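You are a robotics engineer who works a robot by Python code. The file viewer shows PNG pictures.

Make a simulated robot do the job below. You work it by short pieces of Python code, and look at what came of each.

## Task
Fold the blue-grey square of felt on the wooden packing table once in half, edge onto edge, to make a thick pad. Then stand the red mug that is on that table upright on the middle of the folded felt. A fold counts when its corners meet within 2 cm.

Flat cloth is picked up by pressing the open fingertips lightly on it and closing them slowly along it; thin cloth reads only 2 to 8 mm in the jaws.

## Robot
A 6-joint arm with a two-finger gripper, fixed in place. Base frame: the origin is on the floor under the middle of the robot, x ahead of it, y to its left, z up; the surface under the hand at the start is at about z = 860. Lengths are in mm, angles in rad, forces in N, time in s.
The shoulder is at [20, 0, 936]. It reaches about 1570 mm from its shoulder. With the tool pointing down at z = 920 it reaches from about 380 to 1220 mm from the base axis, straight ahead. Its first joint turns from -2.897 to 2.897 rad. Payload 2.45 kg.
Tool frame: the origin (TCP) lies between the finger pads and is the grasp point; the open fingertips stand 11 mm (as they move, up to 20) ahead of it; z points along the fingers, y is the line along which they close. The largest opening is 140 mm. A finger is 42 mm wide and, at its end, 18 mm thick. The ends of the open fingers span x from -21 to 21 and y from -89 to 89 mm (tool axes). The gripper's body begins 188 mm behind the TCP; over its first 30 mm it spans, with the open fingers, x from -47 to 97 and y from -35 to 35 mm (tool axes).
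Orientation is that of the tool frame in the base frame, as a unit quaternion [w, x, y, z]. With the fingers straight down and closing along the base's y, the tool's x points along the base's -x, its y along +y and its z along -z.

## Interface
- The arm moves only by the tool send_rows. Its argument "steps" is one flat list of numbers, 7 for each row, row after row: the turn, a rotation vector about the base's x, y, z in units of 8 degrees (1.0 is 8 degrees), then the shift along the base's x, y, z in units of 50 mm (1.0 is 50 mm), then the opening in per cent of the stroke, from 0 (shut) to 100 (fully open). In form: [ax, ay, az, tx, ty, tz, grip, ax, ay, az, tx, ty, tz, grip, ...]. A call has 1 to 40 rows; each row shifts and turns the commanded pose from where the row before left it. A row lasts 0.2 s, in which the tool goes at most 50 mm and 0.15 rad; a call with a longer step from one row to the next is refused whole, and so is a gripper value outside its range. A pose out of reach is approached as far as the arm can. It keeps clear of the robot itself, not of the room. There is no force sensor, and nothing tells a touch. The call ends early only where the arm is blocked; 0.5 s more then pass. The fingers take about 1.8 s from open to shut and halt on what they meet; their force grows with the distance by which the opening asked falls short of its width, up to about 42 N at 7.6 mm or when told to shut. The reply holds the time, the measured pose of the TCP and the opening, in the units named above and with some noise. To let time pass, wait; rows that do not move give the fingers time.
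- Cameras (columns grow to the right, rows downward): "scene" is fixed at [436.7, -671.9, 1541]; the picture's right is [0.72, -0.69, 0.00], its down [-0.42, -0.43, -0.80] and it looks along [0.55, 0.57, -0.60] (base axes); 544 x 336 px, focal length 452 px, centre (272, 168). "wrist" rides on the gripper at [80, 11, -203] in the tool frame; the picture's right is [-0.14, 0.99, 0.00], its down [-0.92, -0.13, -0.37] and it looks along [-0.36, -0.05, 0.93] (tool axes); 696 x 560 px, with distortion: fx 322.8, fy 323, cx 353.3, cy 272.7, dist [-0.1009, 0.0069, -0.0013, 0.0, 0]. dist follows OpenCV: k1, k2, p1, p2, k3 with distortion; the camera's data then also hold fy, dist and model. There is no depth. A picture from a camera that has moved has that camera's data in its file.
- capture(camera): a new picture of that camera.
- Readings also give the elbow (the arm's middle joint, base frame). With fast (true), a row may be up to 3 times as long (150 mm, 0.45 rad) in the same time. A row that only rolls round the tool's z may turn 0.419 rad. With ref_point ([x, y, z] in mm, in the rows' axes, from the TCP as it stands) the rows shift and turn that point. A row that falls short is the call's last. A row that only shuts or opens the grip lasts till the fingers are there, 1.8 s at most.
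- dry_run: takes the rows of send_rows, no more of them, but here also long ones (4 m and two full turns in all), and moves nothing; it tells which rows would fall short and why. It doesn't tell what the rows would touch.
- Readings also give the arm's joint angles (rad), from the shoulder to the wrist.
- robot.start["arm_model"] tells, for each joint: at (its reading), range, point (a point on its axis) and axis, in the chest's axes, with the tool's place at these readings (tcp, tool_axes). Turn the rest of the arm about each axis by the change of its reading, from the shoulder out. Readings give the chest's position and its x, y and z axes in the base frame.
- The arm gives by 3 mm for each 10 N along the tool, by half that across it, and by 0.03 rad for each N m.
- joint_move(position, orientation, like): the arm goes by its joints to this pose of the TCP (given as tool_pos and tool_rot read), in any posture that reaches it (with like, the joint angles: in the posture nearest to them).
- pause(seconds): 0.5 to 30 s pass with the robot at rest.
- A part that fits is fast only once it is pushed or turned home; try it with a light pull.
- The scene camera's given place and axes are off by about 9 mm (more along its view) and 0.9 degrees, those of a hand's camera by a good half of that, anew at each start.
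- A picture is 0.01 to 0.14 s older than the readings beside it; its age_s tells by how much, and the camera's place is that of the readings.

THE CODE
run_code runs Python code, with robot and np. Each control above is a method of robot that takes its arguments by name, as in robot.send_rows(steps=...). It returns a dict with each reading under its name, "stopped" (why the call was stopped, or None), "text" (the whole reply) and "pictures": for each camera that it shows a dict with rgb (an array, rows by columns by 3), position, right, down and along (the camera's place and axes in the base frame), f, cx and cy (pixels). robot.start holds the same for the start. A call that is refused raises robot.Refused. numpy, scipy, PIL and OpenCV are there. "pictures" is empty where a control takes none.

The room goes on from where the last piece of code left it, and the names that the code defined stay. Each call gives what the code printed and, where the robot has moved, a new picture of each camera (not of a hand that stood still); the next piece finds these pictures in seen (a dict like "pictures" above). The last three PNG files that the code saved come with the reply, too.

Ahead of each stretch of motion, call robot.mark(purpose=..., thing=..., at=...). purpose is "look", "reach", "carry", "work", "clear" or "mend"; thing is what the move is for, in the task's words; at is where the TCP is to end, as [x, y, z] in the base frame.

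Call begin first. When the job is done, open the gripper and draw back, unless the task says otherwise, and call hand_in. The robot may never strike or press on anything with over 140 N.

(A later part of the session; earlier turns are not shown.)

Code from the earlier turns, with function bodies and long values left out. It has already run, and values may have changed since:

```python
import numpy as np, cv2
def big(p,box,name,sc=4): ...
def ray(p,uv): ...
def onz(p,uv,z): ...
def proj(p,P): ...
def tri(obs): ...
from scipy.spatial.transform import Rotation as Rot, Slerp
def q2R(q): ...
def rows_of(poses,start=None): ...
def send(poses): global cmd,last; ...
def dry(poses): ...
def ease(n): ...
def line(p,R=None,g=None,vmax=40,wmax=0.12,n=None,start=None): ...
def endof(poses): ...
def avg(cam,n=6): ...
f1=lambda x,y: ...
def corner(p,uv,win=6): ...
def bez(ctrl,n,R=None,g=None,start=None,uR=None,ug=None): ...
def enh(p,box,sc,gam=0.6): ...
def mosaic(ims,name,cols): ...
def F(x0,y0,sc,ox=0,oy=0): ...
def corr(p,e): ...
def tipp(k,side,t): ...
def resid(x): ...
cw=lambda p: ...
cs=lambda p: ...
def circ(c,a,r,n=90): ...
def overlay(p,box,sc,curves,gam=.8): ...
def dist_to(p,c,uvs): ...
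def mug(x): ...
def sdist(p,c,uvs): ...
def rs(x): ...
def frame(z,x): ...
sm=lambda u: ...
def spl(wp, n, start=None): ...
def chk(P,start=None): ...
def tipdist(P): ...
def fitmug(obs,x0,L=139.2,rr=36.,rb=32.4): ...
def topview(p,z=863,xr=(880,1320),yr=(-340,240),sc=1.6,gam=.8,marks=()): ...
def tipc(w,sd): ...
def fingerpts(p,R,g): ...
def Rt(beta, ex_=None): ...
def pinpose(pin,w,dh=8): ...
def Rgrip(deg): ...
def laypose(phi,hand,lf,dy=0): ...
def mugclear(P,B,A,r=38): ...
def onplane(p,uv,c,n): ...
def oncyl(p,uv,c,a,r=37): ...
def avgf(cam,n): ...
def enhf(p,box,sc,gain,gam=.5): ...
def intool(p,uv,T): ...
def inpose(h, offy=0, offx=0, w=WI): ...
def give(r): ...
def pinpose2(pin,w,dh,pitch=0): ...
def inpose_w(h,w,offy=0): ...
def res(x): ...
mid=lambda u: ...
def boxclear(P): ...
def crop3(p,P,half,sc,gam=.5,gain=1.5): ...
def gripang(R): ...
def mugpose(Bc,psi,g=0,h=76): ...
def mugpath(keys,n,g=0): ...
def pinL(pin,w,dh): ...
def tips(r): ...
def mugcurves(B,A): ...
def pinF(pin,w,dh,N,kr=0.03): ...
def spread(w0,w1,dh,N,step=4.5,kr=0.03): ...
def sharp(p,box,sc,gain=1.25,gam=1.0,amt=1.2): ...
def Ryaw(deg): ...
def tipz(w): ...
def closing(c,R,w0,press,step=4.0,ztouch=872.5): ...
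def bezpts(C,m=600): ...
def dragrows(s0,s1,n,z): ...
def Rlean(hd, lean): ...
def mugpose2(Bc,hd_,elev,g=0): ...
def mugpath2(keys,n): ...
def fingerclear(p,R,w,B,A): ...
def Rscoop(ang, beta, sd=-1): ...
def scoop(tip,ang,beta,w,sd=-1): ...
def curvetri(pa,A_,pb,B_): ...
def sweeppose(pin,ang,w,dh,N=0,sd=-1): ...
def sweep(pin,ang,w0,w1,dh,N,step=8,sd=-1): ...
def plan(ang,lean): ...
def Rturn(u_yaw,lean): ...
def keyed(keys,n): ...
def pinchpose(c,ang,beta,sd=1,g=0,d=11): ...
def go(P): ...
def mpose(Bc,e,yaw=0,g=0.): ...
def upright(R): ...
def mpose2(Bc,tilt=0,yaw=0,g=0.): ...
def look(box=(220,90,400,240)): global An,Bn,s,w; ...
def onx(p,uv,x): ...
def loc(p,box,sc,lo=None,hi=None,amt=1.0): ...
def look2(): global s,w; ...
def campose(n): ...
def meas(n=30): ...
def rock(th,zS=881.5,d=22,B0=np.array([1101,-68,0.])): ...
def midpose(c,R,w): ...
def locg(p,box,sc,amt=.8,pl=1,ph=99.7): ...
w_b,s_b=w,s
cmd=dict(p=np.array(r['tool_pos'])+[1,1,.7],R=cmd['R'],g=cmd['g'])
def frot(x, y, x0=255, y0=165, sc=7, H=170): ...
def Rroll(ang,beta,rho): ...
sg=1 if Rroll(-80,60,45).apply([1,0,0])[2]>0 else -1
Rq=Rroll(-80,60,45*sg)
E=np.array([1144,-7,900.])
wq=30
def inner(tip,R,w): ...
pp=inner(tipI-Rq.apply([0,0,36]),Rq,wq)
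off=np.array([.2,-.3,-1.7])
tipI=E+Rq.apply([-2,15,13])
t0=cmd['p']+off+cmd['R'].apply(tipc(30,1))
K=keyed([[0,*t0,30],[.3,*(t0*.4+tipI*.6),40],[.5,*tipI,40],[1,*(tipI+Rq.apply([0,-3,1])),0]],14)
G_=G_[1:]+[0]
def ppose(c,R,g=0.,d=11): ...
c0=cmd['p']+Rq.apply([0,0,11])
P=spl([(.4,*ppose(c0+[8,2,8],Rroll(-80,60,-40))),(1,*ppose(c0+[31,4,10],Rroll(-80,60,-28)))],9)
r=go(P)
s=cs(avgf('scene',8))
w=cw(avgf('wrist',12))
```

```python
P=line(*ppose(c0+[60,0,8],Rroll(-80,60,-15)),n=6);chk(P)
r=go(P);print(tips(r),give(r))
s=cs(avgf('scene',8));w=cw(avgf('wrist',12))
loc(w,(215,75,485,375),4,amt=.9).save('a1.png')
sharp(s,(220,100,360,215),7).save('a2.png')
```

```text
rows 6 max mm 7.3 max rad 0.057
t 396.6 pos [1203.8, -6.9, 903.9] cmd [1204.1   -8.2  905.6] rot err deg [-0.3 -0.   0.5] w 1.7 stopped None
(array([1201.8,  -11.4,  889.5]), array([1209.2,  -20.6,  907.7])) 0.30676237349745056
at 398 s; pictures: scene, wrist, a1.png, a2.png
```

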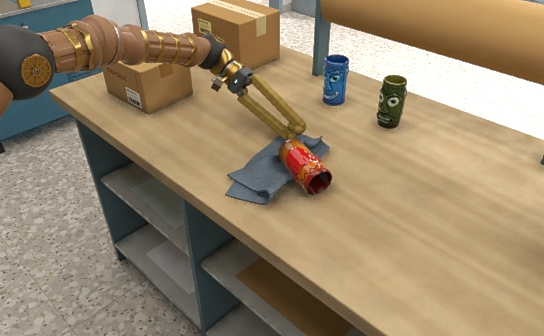

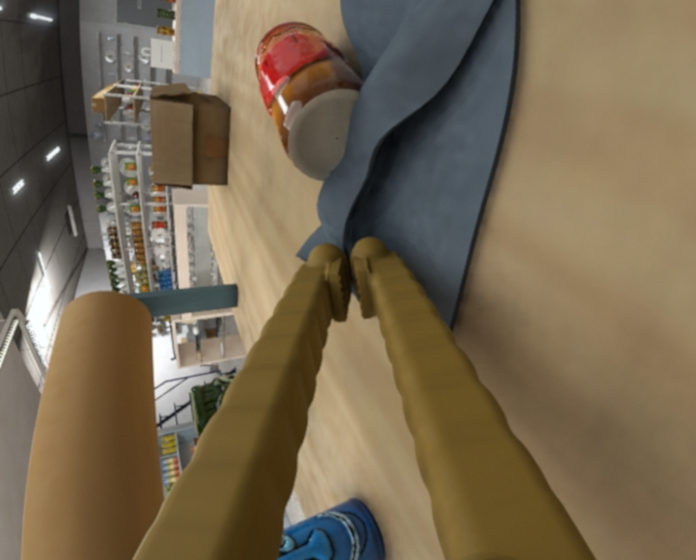

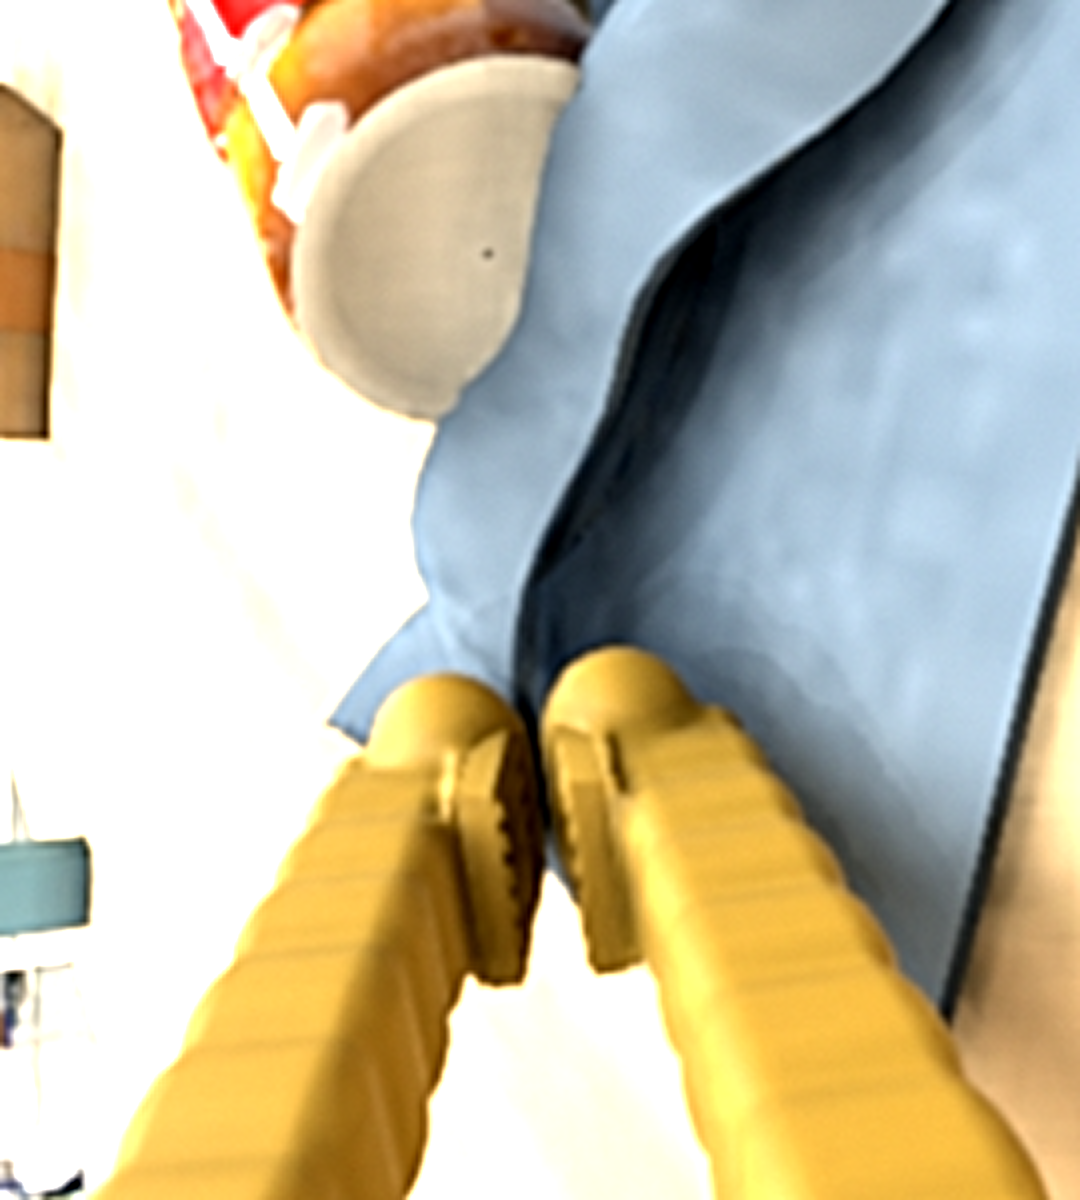

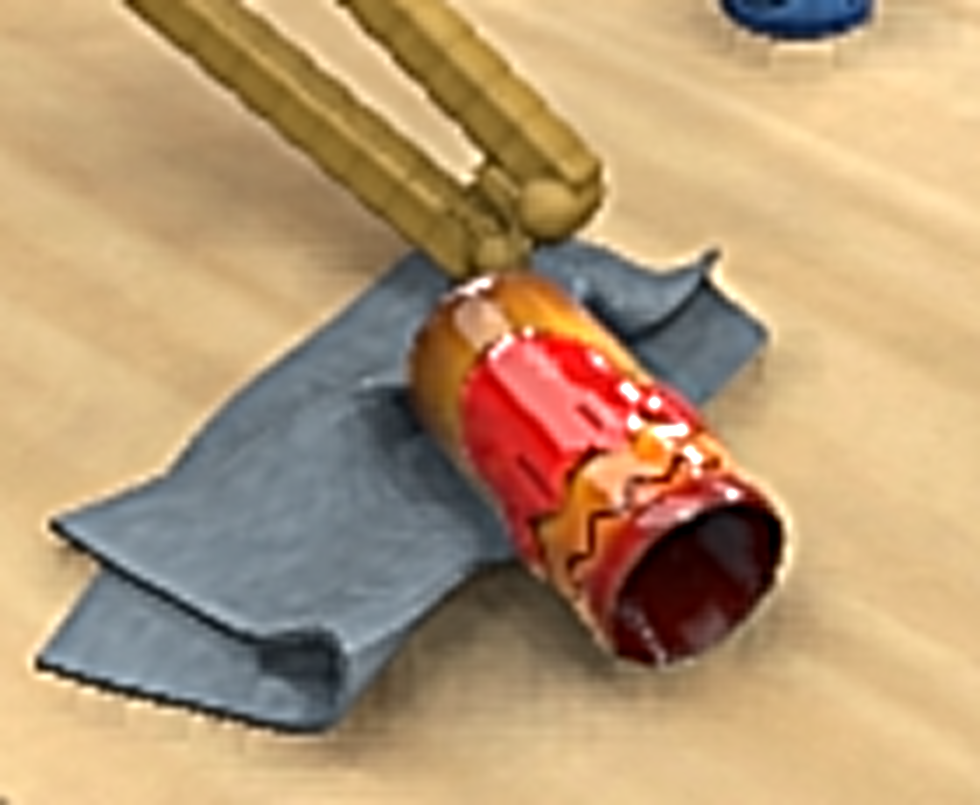

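```python
fs=F(218,120,8)
FR=onz(s_b,fs(510,108),866);NR=onz(s_b,fs(55,598),866);print('FR',FR,'NR',NR)
for q in [(452,330),(470,260),(490,200),(505,140)]: print(onz(w,q,866))
c1=cmd['p']+cmd['R'].apply([0,0,11]);print(c1)
P=spl([(.5,*ppose([1202,6,902],Rroll(-74,60,-10))),(1,*ppose([1191,27,897],Rroll(-68,60,-6)))],9);chk(P)
robot.mark(purpose='work',thing='far corner of the felt',at=[float(x) for x in P[-1][0]])
r=go(P);print(tips(r),give(r))
s=cs(avgf('scene',8));w=cw(avgf('wrist',12))
loc(w,(215,75,485,375),4,amt=.9).save('a1.png')
sharp(s,(220,100,360,215),7).save('a2.png')
```

```text
FR [1215.6   50.3  866. ] NR [931.5 -37.  866. ]
[1206.2   52.8  866. ]
[1163.2   44.1  866. ]
[1130.    40.7  866. ]
[1101.3   35.6  866. ]
[1205.7  -17.6  900.1]
rows 9 max mm 7.1 max rad 0.028
t 400.3 pos [1186.6, 35.1, 900.4] cmd [1187.4   35.8  902.5] rot err deg [-0.4  0.1  0.1] w 1.7 stopped None
(array([1187. ,   31. ,  885.7]), array([1193.2,   22. ,  904.5])) -1.3685425107050313
at 400 s; pictures: scene, wrist, a1.png, a2.png
```

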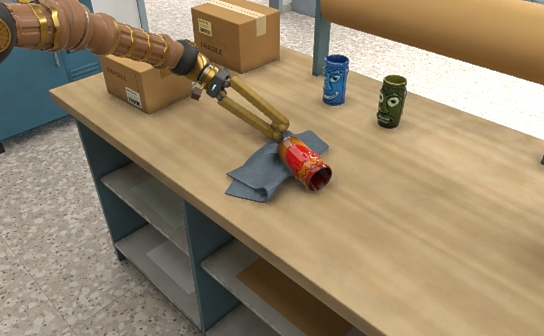

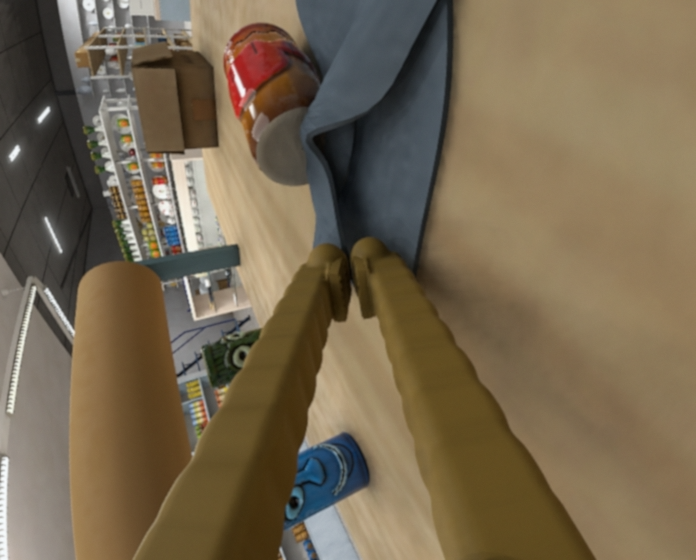

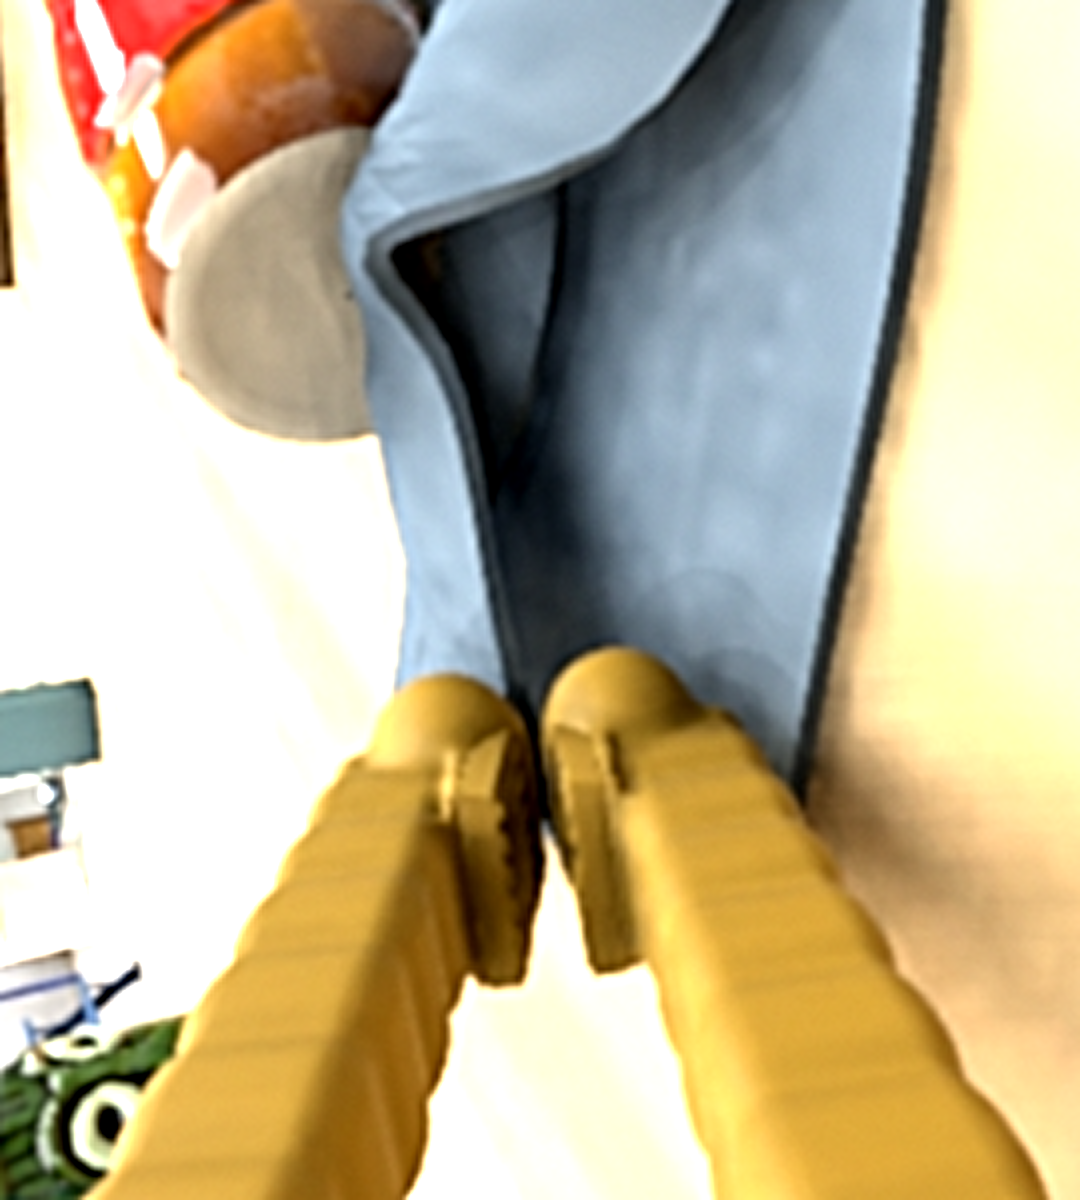

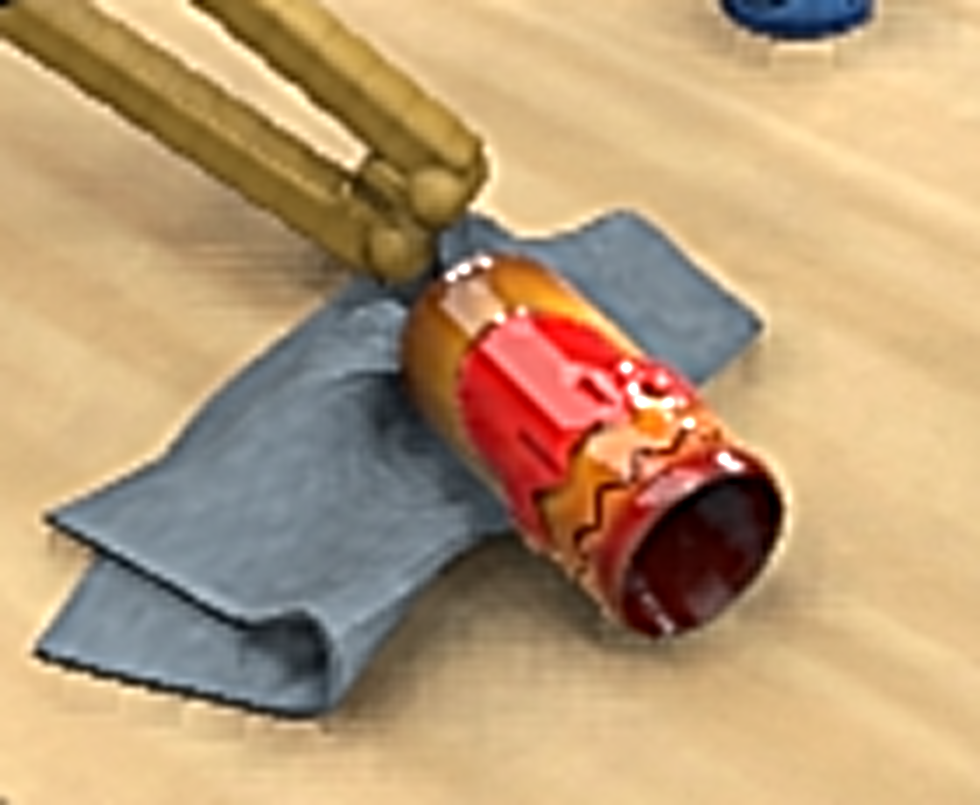

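```python
Rr=Rroll(-68,60,-4)
P=line(*ppose([1207,19,895],Rr),n=5)
r=go(P)
w_c=cw(avgf('wrist',4))
p0=cmd['p']
P=[(p0+[0,0,1],Rr,8.),(p0+[-1,2,3],Rr,8.)]
st=dict(p=P[-1][0],R=Rr,g=8.)
Rv=Rot.from_rotvec([0,0,np.radians(20)])*Rgrip(12)
P+=spl([(.22,p0+[-10,24,14],Rr,9),(.45,p0+[-35,48,55],Rroll(-68,52,-22),16),(1,np.array([1085,75,1005]),Rv,30)],22,st);chk(P)
robot.mark(purpose='clear',thing='far corner of the felt',at=[1085,75,1005])
r=go(P)
s=cs(avgf('scene',8));w=cw(avgf('wrist',8))
loc(w_c,(215,75,485,375),3,amt=.9).save('a1.png')
loc(s,(218,115,360,220),8).save('a2.png')
topview(w,870,xr=(880,1300),yr=(-240,100),sc=2.6).save('a3.png')
```

```text
t 401.6 pos [1204.2, 27.6, 897.6] cmd [1203.4   27.8  900.5] rot err deg [-0.3 -0.2 -0.2] w 1.7 stopped None
rows 24 max mm 12.6 max rad 0.143
t 407.4 pos [1085.1, 75.8, 1002.0] cmd [1085.   75. 1005.] rot err deg [ 0.1 -0.3 -0. ] w 42.1 stopped None
at 407 s; pictures: scene, wrist, a1.png, a2.png, a3.png
```

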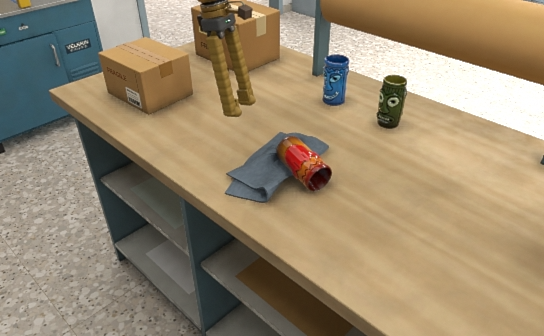

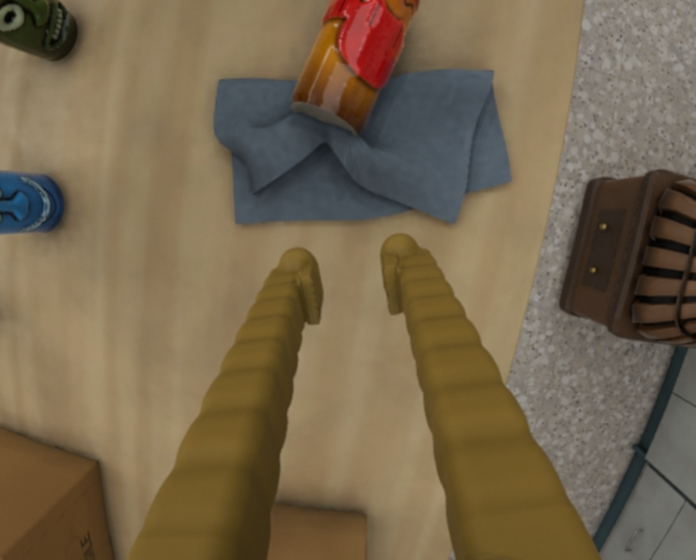

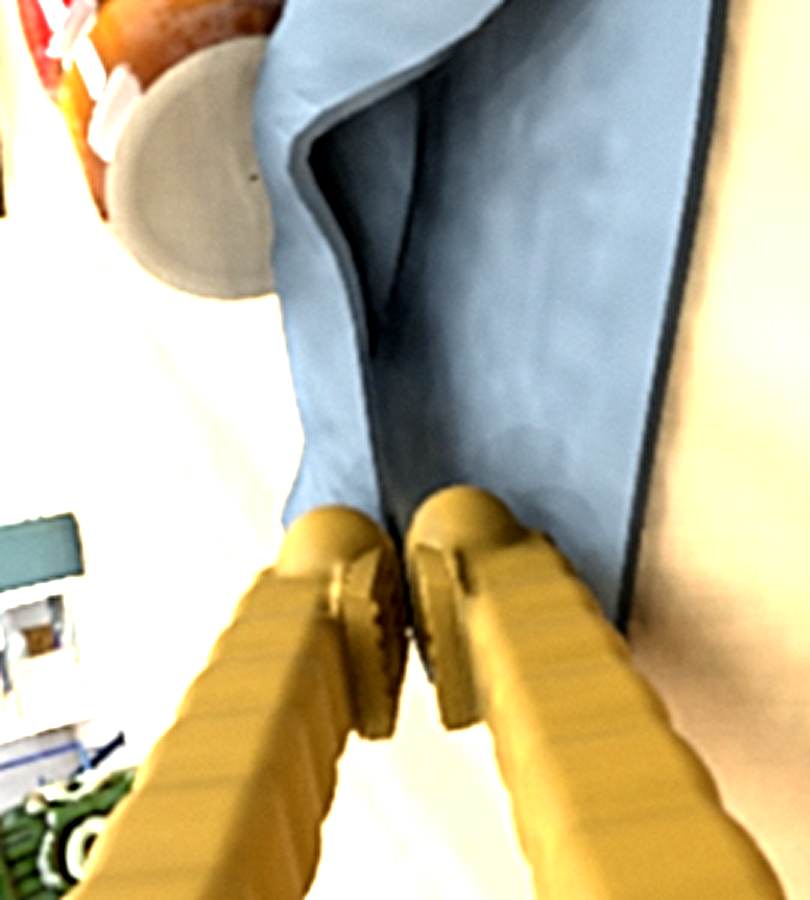

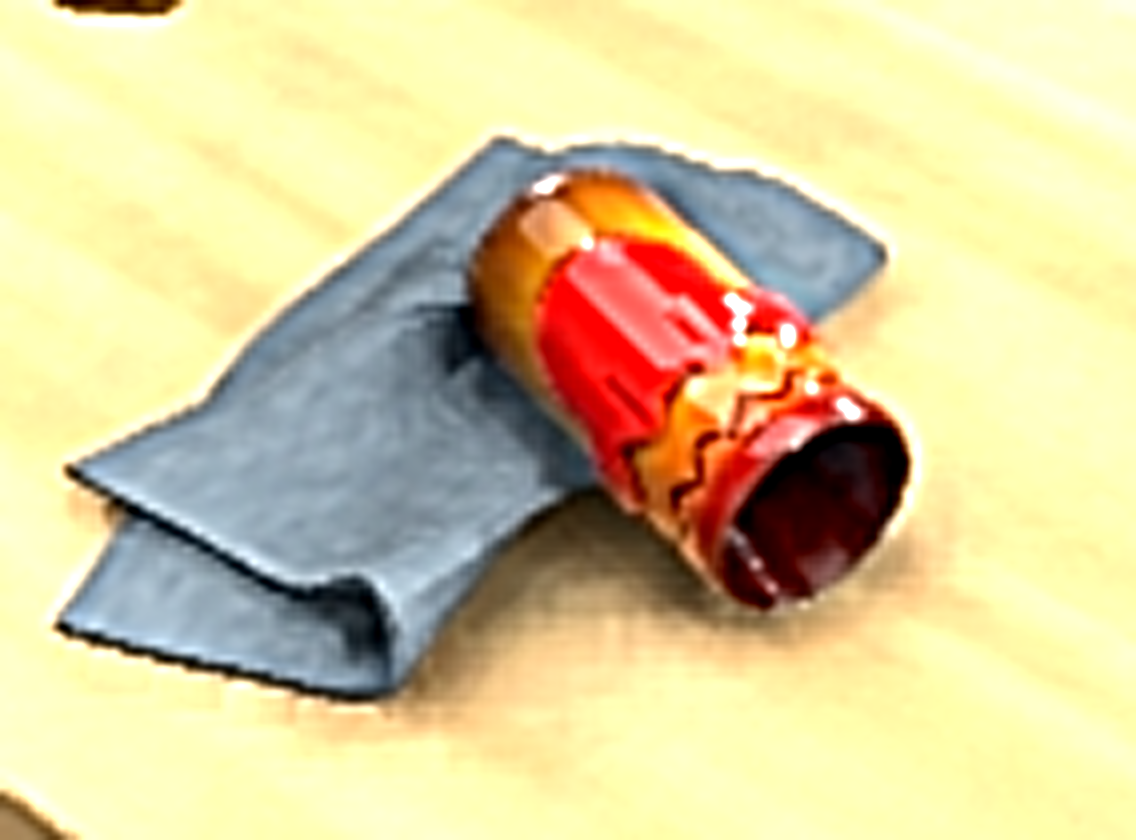

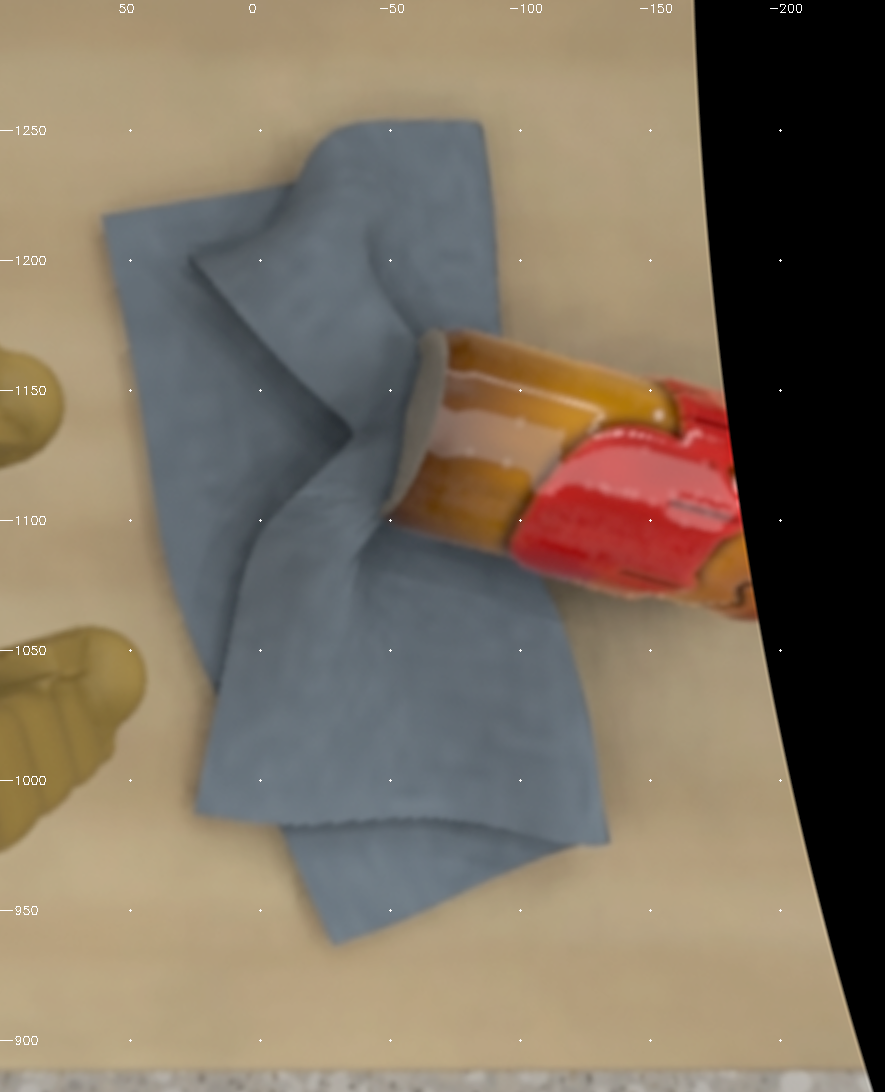

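```python
s=cs(avgf('scene',16));w=cw(avgf('wrist',16));w_d,s_d=w,s
loc(w,(200,30,525,240),4.2,amt=.8).save('a1.png')
loc(w_c,(290,0,490,250),4.5,amt=.8).save('a2.png')
```

```text
at 407 s; pictures: a1.png, a2.png
```

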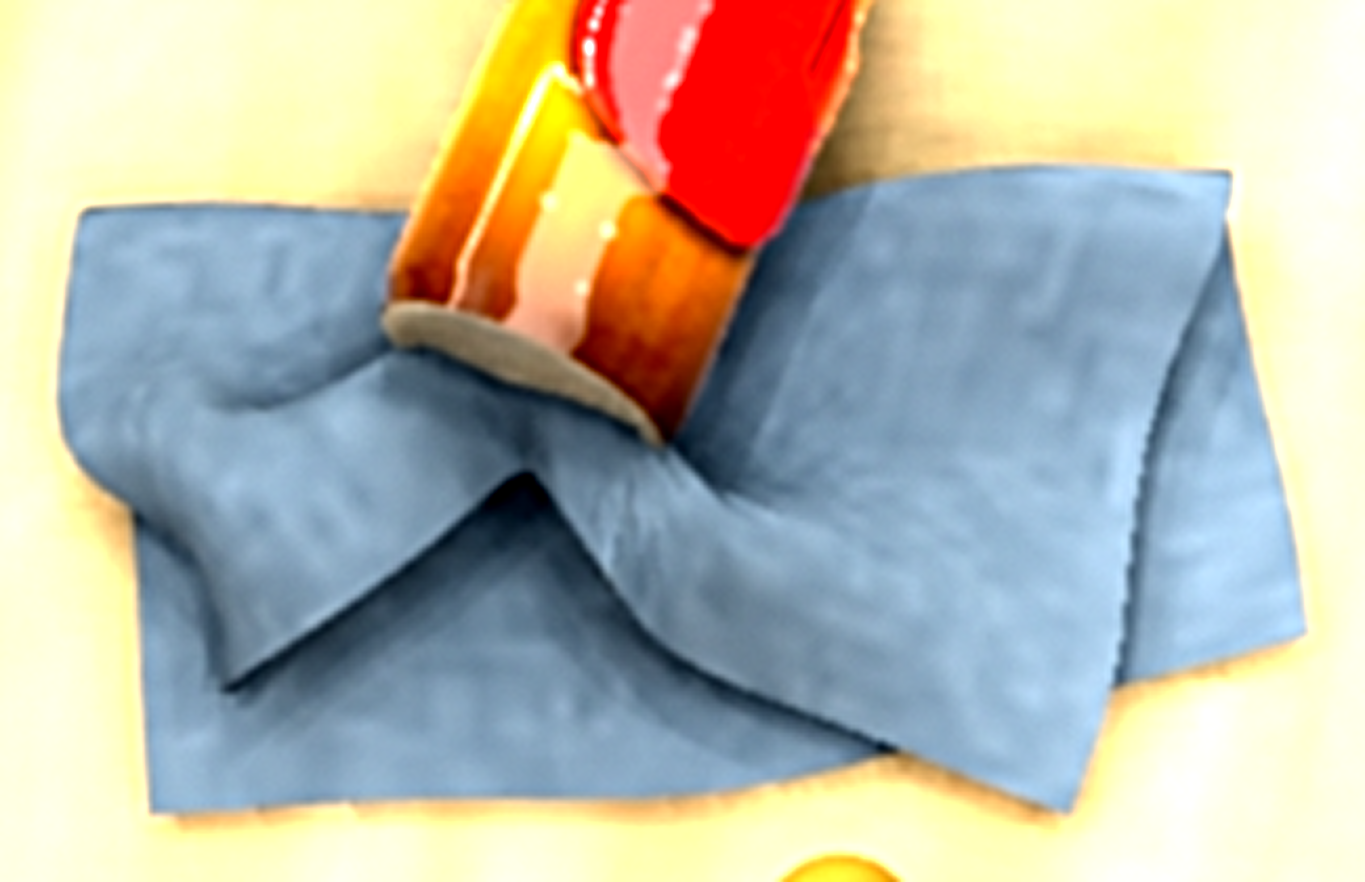

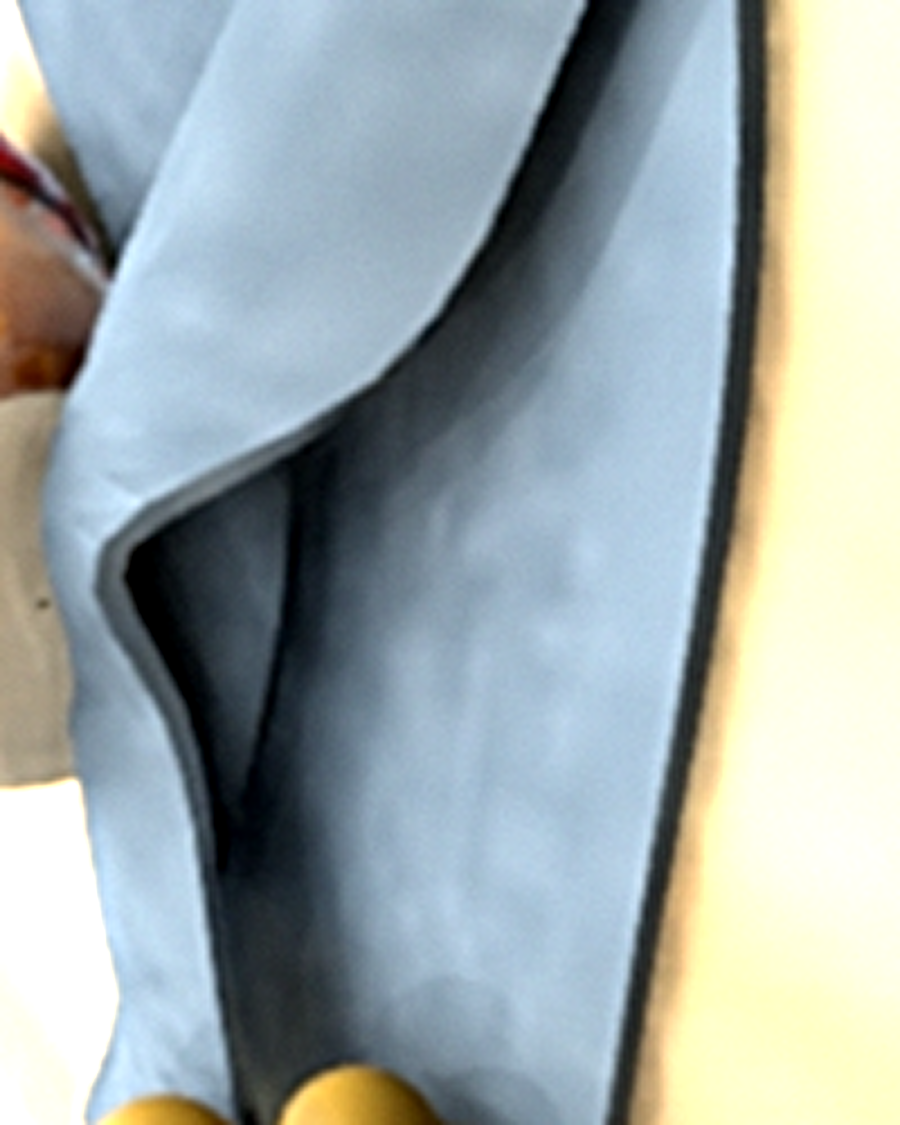

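```python
fw=F(200,30,4.2);fc=F(290,0,4.5);fs=F(218,115,8)
print('apex',tri([(w,fw(528,472)),(w_c,fc(108,570))]))
print('edge');curvetri(w_c,[fc(*q) for q in [(585,5),(520,160),(440,310),(375,378),(290,432),(200,478),(140,510)]],w,[fw(*q) for q in [(900,752),(800,715),(700,675),(650,635),(600,570),(560,505),(528,472)]])
print('edge far');curvetri(w_c,[fc(*q) for q in [(130,640),(180,730),(205,850),(230,1030)]],w,[fw(*q) for q in [(528,472),(440,545),(330,620),(228,690)]])
print('NL',tri([(w,fw(1070,812)),(s,fs(66,470))]))
print('NR',tri([(w,fw(1305,632)),(s,fs(55,626))]))
print('FR',tri([(w,fw(153,812)),(s,fs(500,138))]))
print('near fold',tri([(w,fw(1230,173)),(s,fs(385,600))]),'far fold',tri([(w,fw(82,212)),(s,fs(888,255))]))
print('FL',[onz(w,fw(228,690),z).round(0).tolist() for z in (872,885)])
print('far edge');curvetri(w,[fw(*q) for q in [(72,300),(60,380),(70,450),(110,495),(160,530),(205,590)]],s,[fs(*q) for q in [(888,255),(830,212),(770,178),(720,168),(660,147),(610,143),(555,152),(500,170)]])
obs=[(s,'rim',[fs(*q) for q in [(915,470),(890,540),(830,590),(765,610),(716,580),(724,515),(785,450),(850,420),(900,428)]],1),(w,'base',[fw(*q) for q in [(383,320),(400,302),(470,313),(560,355),(630,400),(662,440)]],1),(w_c,'base',[F(215,75,3)(*q) for q in [(107,200),(130,110),(200,50),(260,36),(130,262),(220,298)]],1)]
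Bn,An=fitmug(obs,[1135,-55,905,-.33,-.94,-.08])
print('dot',(lambda o,d:o+d*((Bn-o)@An)/(d@An))(*ray(w_c,fc(43,603)))-Bn)
for q in [(420,350),(470,370),(530,392),(580,403),(630,425)]: print((lambda o,d:o+d*((Bn-o)@An)/(d@An))(*ray(w,fw(*q)))-Bn)
```

```text
apex (array([1126.3,  -28.9,  904.1]), [np.float64(1.7736778034106675), np.float64(1.7736778034104965)])
edge
[1054.8   13.   875. ] 0.1 0.9
[1069.3   10.2  877.5] 0.2 1.4
[1085.4    6.4  881.9] 0.1 2.1
[1093.4    2.4  886.5] 0.1 2.7
[1100.9   -3.   893.7] 0.1 3.3
[1107.2   -8.1  902.4] 0.1 3.8
[1112.5  -13.6  907.3] 0.1 4.3
edge far
[1132.5  -24.2  902.5] 0.0 0.3
[1142.2  -15.2  898.4] 0.1 0.8
[1154.6   -3.3  899.3] 0.1 1.4
[1172.8   13.7  902.2] 0.1 2.2
NL (array([986.8,  23.7, 864.8]), [np.float64(0.9749733447433637), np.float64(0.9749733447434497)])
NR (array([935.8, -30.5, 864.3]), [np.float64(0.8455075575525577), np.float64(0.8455075575525068)])
FR (array([1219.6,   60.1,  863.7]), [np.float64(0.9097815399809709), np.float64(0.9097815399811346)])
near fold (array([ 984.7, -120.3,  896.8]), [np.float64(0.1467995769165835), np.float64(0.1467995769166955)]) far fold (array([1255.1,  -86. ,  865.7]), [np.float64(0.40845816685108827), np.float64(0.4084581668508925)])
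FL [[1200.0, 27.0, 872.0], [1195.0, 27.0, 885.0]]
far edge
[1248.1  -60.3  878. ] 0.1 1.2
[1248.7  -41.   878.5] 0.1 1.9
[1244.5  -24.9  877.4] 0.0 2.8
[1228.6  -13.8  887. ] 0.1 3.8
[1212.7   -6.5  893.9] 0.1 4.6
[1201.     5.5  892.4] 0.1 5.6
base [1134.5  -46.5  906. ] axis [-0.245, -0.967, -0.074] elev -4.3 rin 31.5 [ 0.  -0.   0.6  0.  -0.4 -0.1  0.2 -0.6 -0.8 -0.5 -2.7 -1.3 -0.3 -0.2
  1.4  3.6  0.2 -0.7 -0.9 -1.3  2.3  0.6  0. ]
dot [-0.1  0.   0.3]
[21.2 -5.1 -3.7]
[ 9.5 -2.2 -3.3]
[-4.6  1.3 -1.2]
[-16.5   3.8   5.4]
[-27.7   6.6   4.9]
at 407 s; pictures: none, as the robot has not moved
```

```python
cmd=dict(p=cmd['p']+[.5,1,-1.5],R=cmd['R'],g=cmd['g'])
B,A=Bn.copy(),An.copy()
ah=-A.copy();ah[2]=0;ah/=np.linalg.norm(ah)
G=B+77*A+[0,0,3]
Rg=Rgrip(-45);pre=G-Rg.apply([0,0,85])
P=spl([(.55,np.array([1098,-90,1015]),Slerp([0,1],Rot.concatenate([cmd['R'],Rg]))(.6),62),(1,pre,Rg,76)],18);chk(P)
print(G,mugclear(P,B,A).round(0))
robot.mark(purpose='reach',thing='red mug',at=[float(x) for x in G])
r=go(P)
s=cs(avgf('scene',4));w=cw(avgf('wrist',6))
overlay(w,(170,100,560,400),3,mugcurves(B,A)).save('a1.png')
```

```text
rows 18 max mm 22.5 max rad 0.09
[1115.7 -120.9  903.3] [111. 105.  95.  81.  67.  55.  50.  53.  56.  59.  59.  56.  52.  47.
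  42.  38.  36.  35.]
t 411.8 pos [1101.8, -180.7, 962.5] cmd [1100.9 -179.2  963.4] rot err deg [ 0.2 -0.2 -0.4] w 106.0 stopped None
at 412 s; pictures: scene, wrist, a1.png
```

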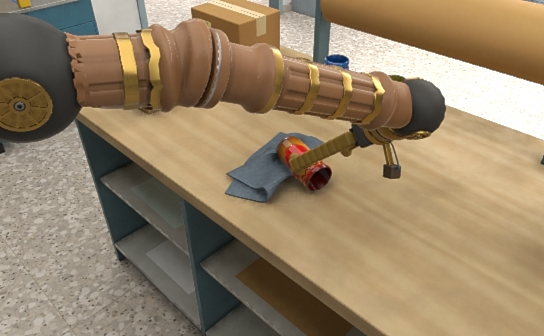

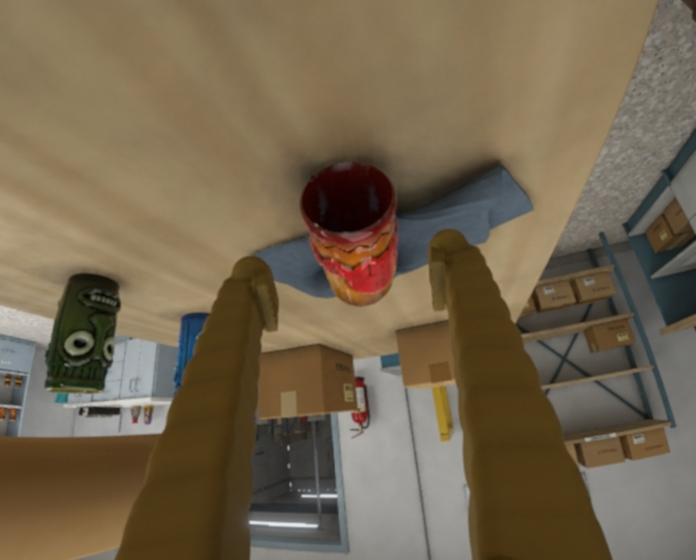

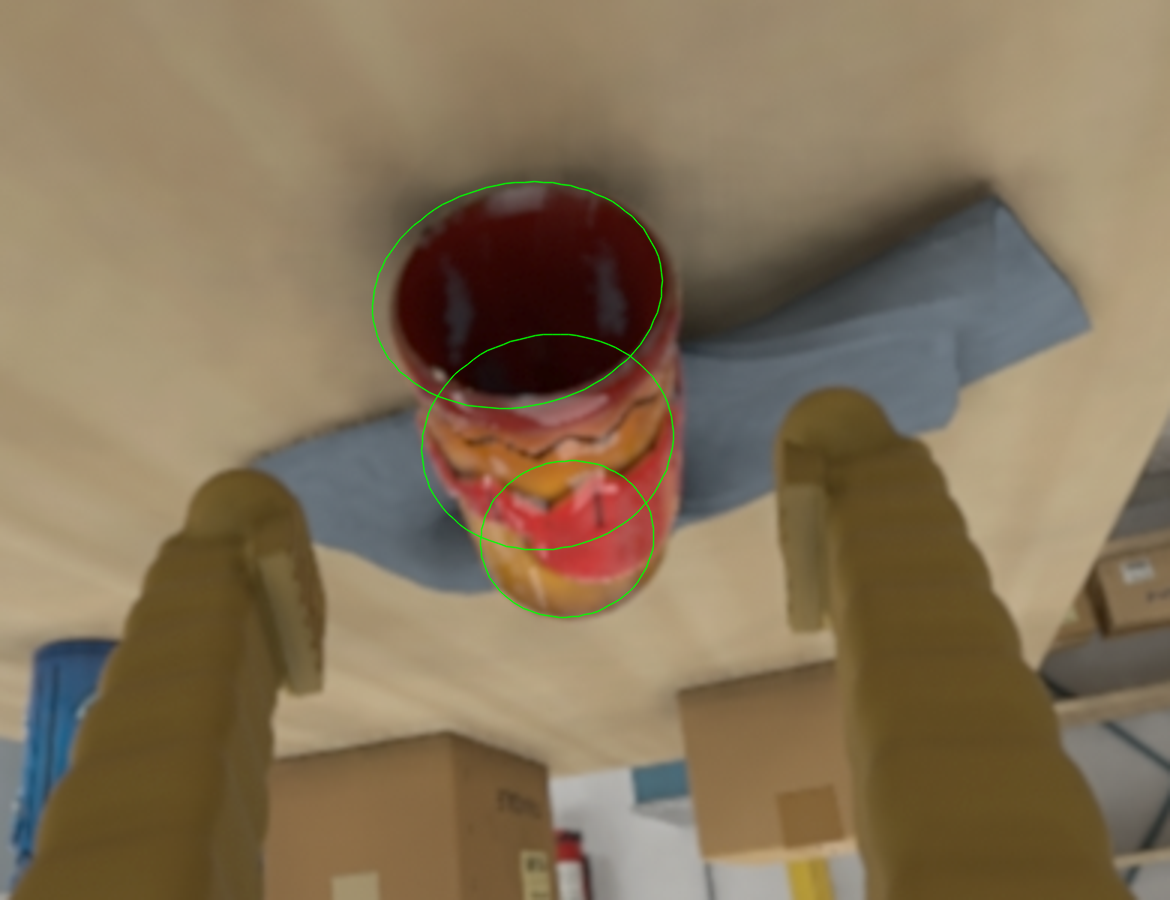

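```python
A=(139*A+np.array([-4.3,1.1,0]));A/=np.linalg.norm(A)
ah=-A.copy();ah[2]=0;ah/=np.linalg.norm(ah)
G=B+77*A+[-.7,1.2,3];Rg=Rgrip(-45)
P=line(G,Rg,n=7);P.append((G,Rg,0.))
chk(P);print(mugclear(P[:-1],B,A).round(0))
r=go(P)
s=cs(avgf('scene',8));w=cw(avgf('wrist',6))
print(give(r))
overlay(w,(170,100,530,400),3,mugcurves(B,A)).save('a2.png')
sharp(s,(220,110,360,215),7).save('a1.png')
```

```text
rows 8 max mm 19.1 max rad 0.007
[30. 25. 19. 15. 14. 13. 12.]
t 414.9 pos [1113.6, -122.4, 900.6] cmd [1112.6 -119.1  903.3] rot err deg [ 0.2 -0.2 -0.4] w 75.5 stopped None
0.1523311096114789
at 415 s; pictures: scene, wrist, a2.png, a1.png
```

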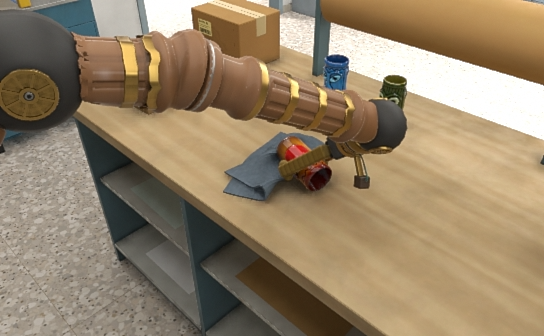

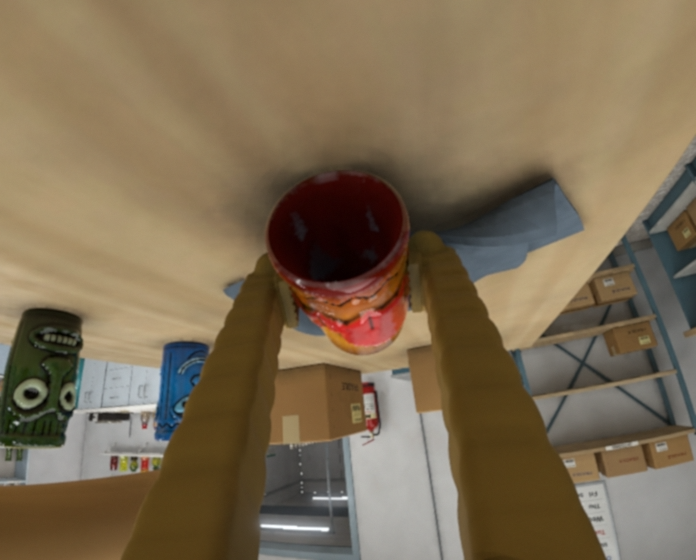

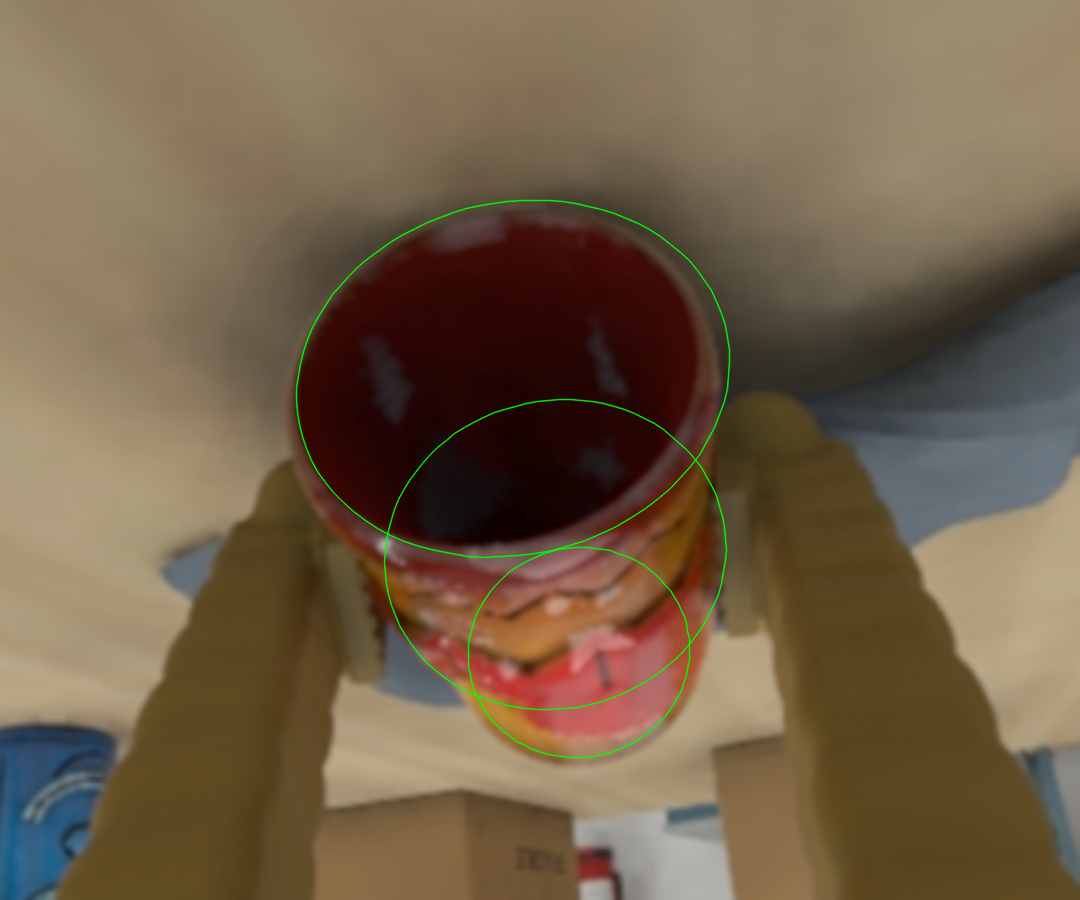

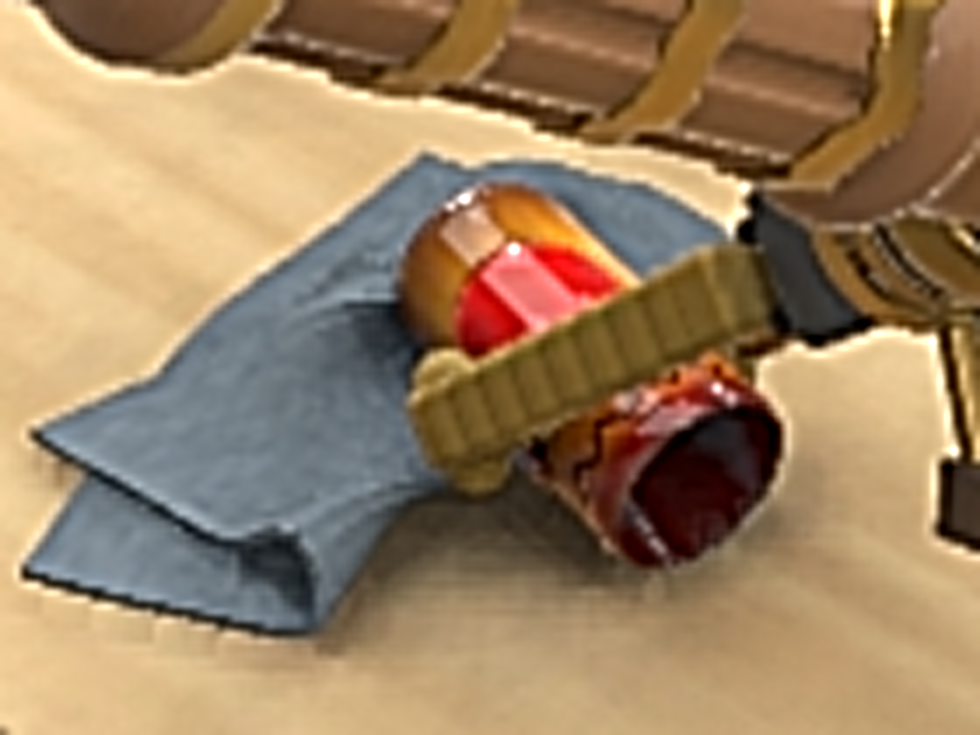

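```python
Rm=q2R(r['tool_rot']);pm=np.array(r['tool_pos'])
B=B+np.array([1.3,-.3,1.]);Boff=Rm.inv().apply(B-pm);Aoff=Rm.inv().apply(A)
off=np.array([.8,-2,-2.])
K=keyed([[0,*(cmd['p']+Rg.apply(Boff)+off),0,0],[.15,1135,-46,913,10,3],[.45,1131,-41,909,45,16],[.75,1126,-32,898,78,29],[1,1122,-24,891,94,35]],26)
P=[]
for k in K:
    R=Rot.from_rotvec([0,0,np.radians(k[4])])*Rgrip(-45+k[3]);P.append((k[:3]-off-R.apply(Boff),R,0.))
chk(P);print(P[-1][1].apply(Aoff))
robot.mark(purpose='carry',thing='red mug',at=[float(x) for x in P[-1][0]-[0,0,17]])
r=go(P);print(give(r))
def look3():
    global s,w,Bn,An
    s=cs(avgf('scene',16));w=cw(avgf('wrist',10))
    loc(s,(215,90,345,215),8).save('a1.png')
    loc(w,(195,160,595,420),3.3).save('a2.png')
    Rm=q2R(last['tool_rot']);Bn=np.array(last['tool_pos'])+Rm.apply(Boff);An=Rm.apply(Aoff);print(Bn,An.round(3).tolist())
    topview(w,868,xr=(880,1300),yr=(-200,110),sc=2.5).save('a3.png')
look3()
```

```text
rows 26 max mm 6.8 max rad 0.092
[0. 0. 1.]
t 420.3 pos [1120.9, -22.4, 971.5] cmd [1121.4  -22.5  972. ] rot err deg [ 0.1 -0.   0.4] w 75.5 stopped None
-0.15477382490359798
[1120.7  -21.7  892.5] [0.006, -0.001, 1.0]
at 421 s; pictures: scene, wrist, a1.png, a2.png, a3.png
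```

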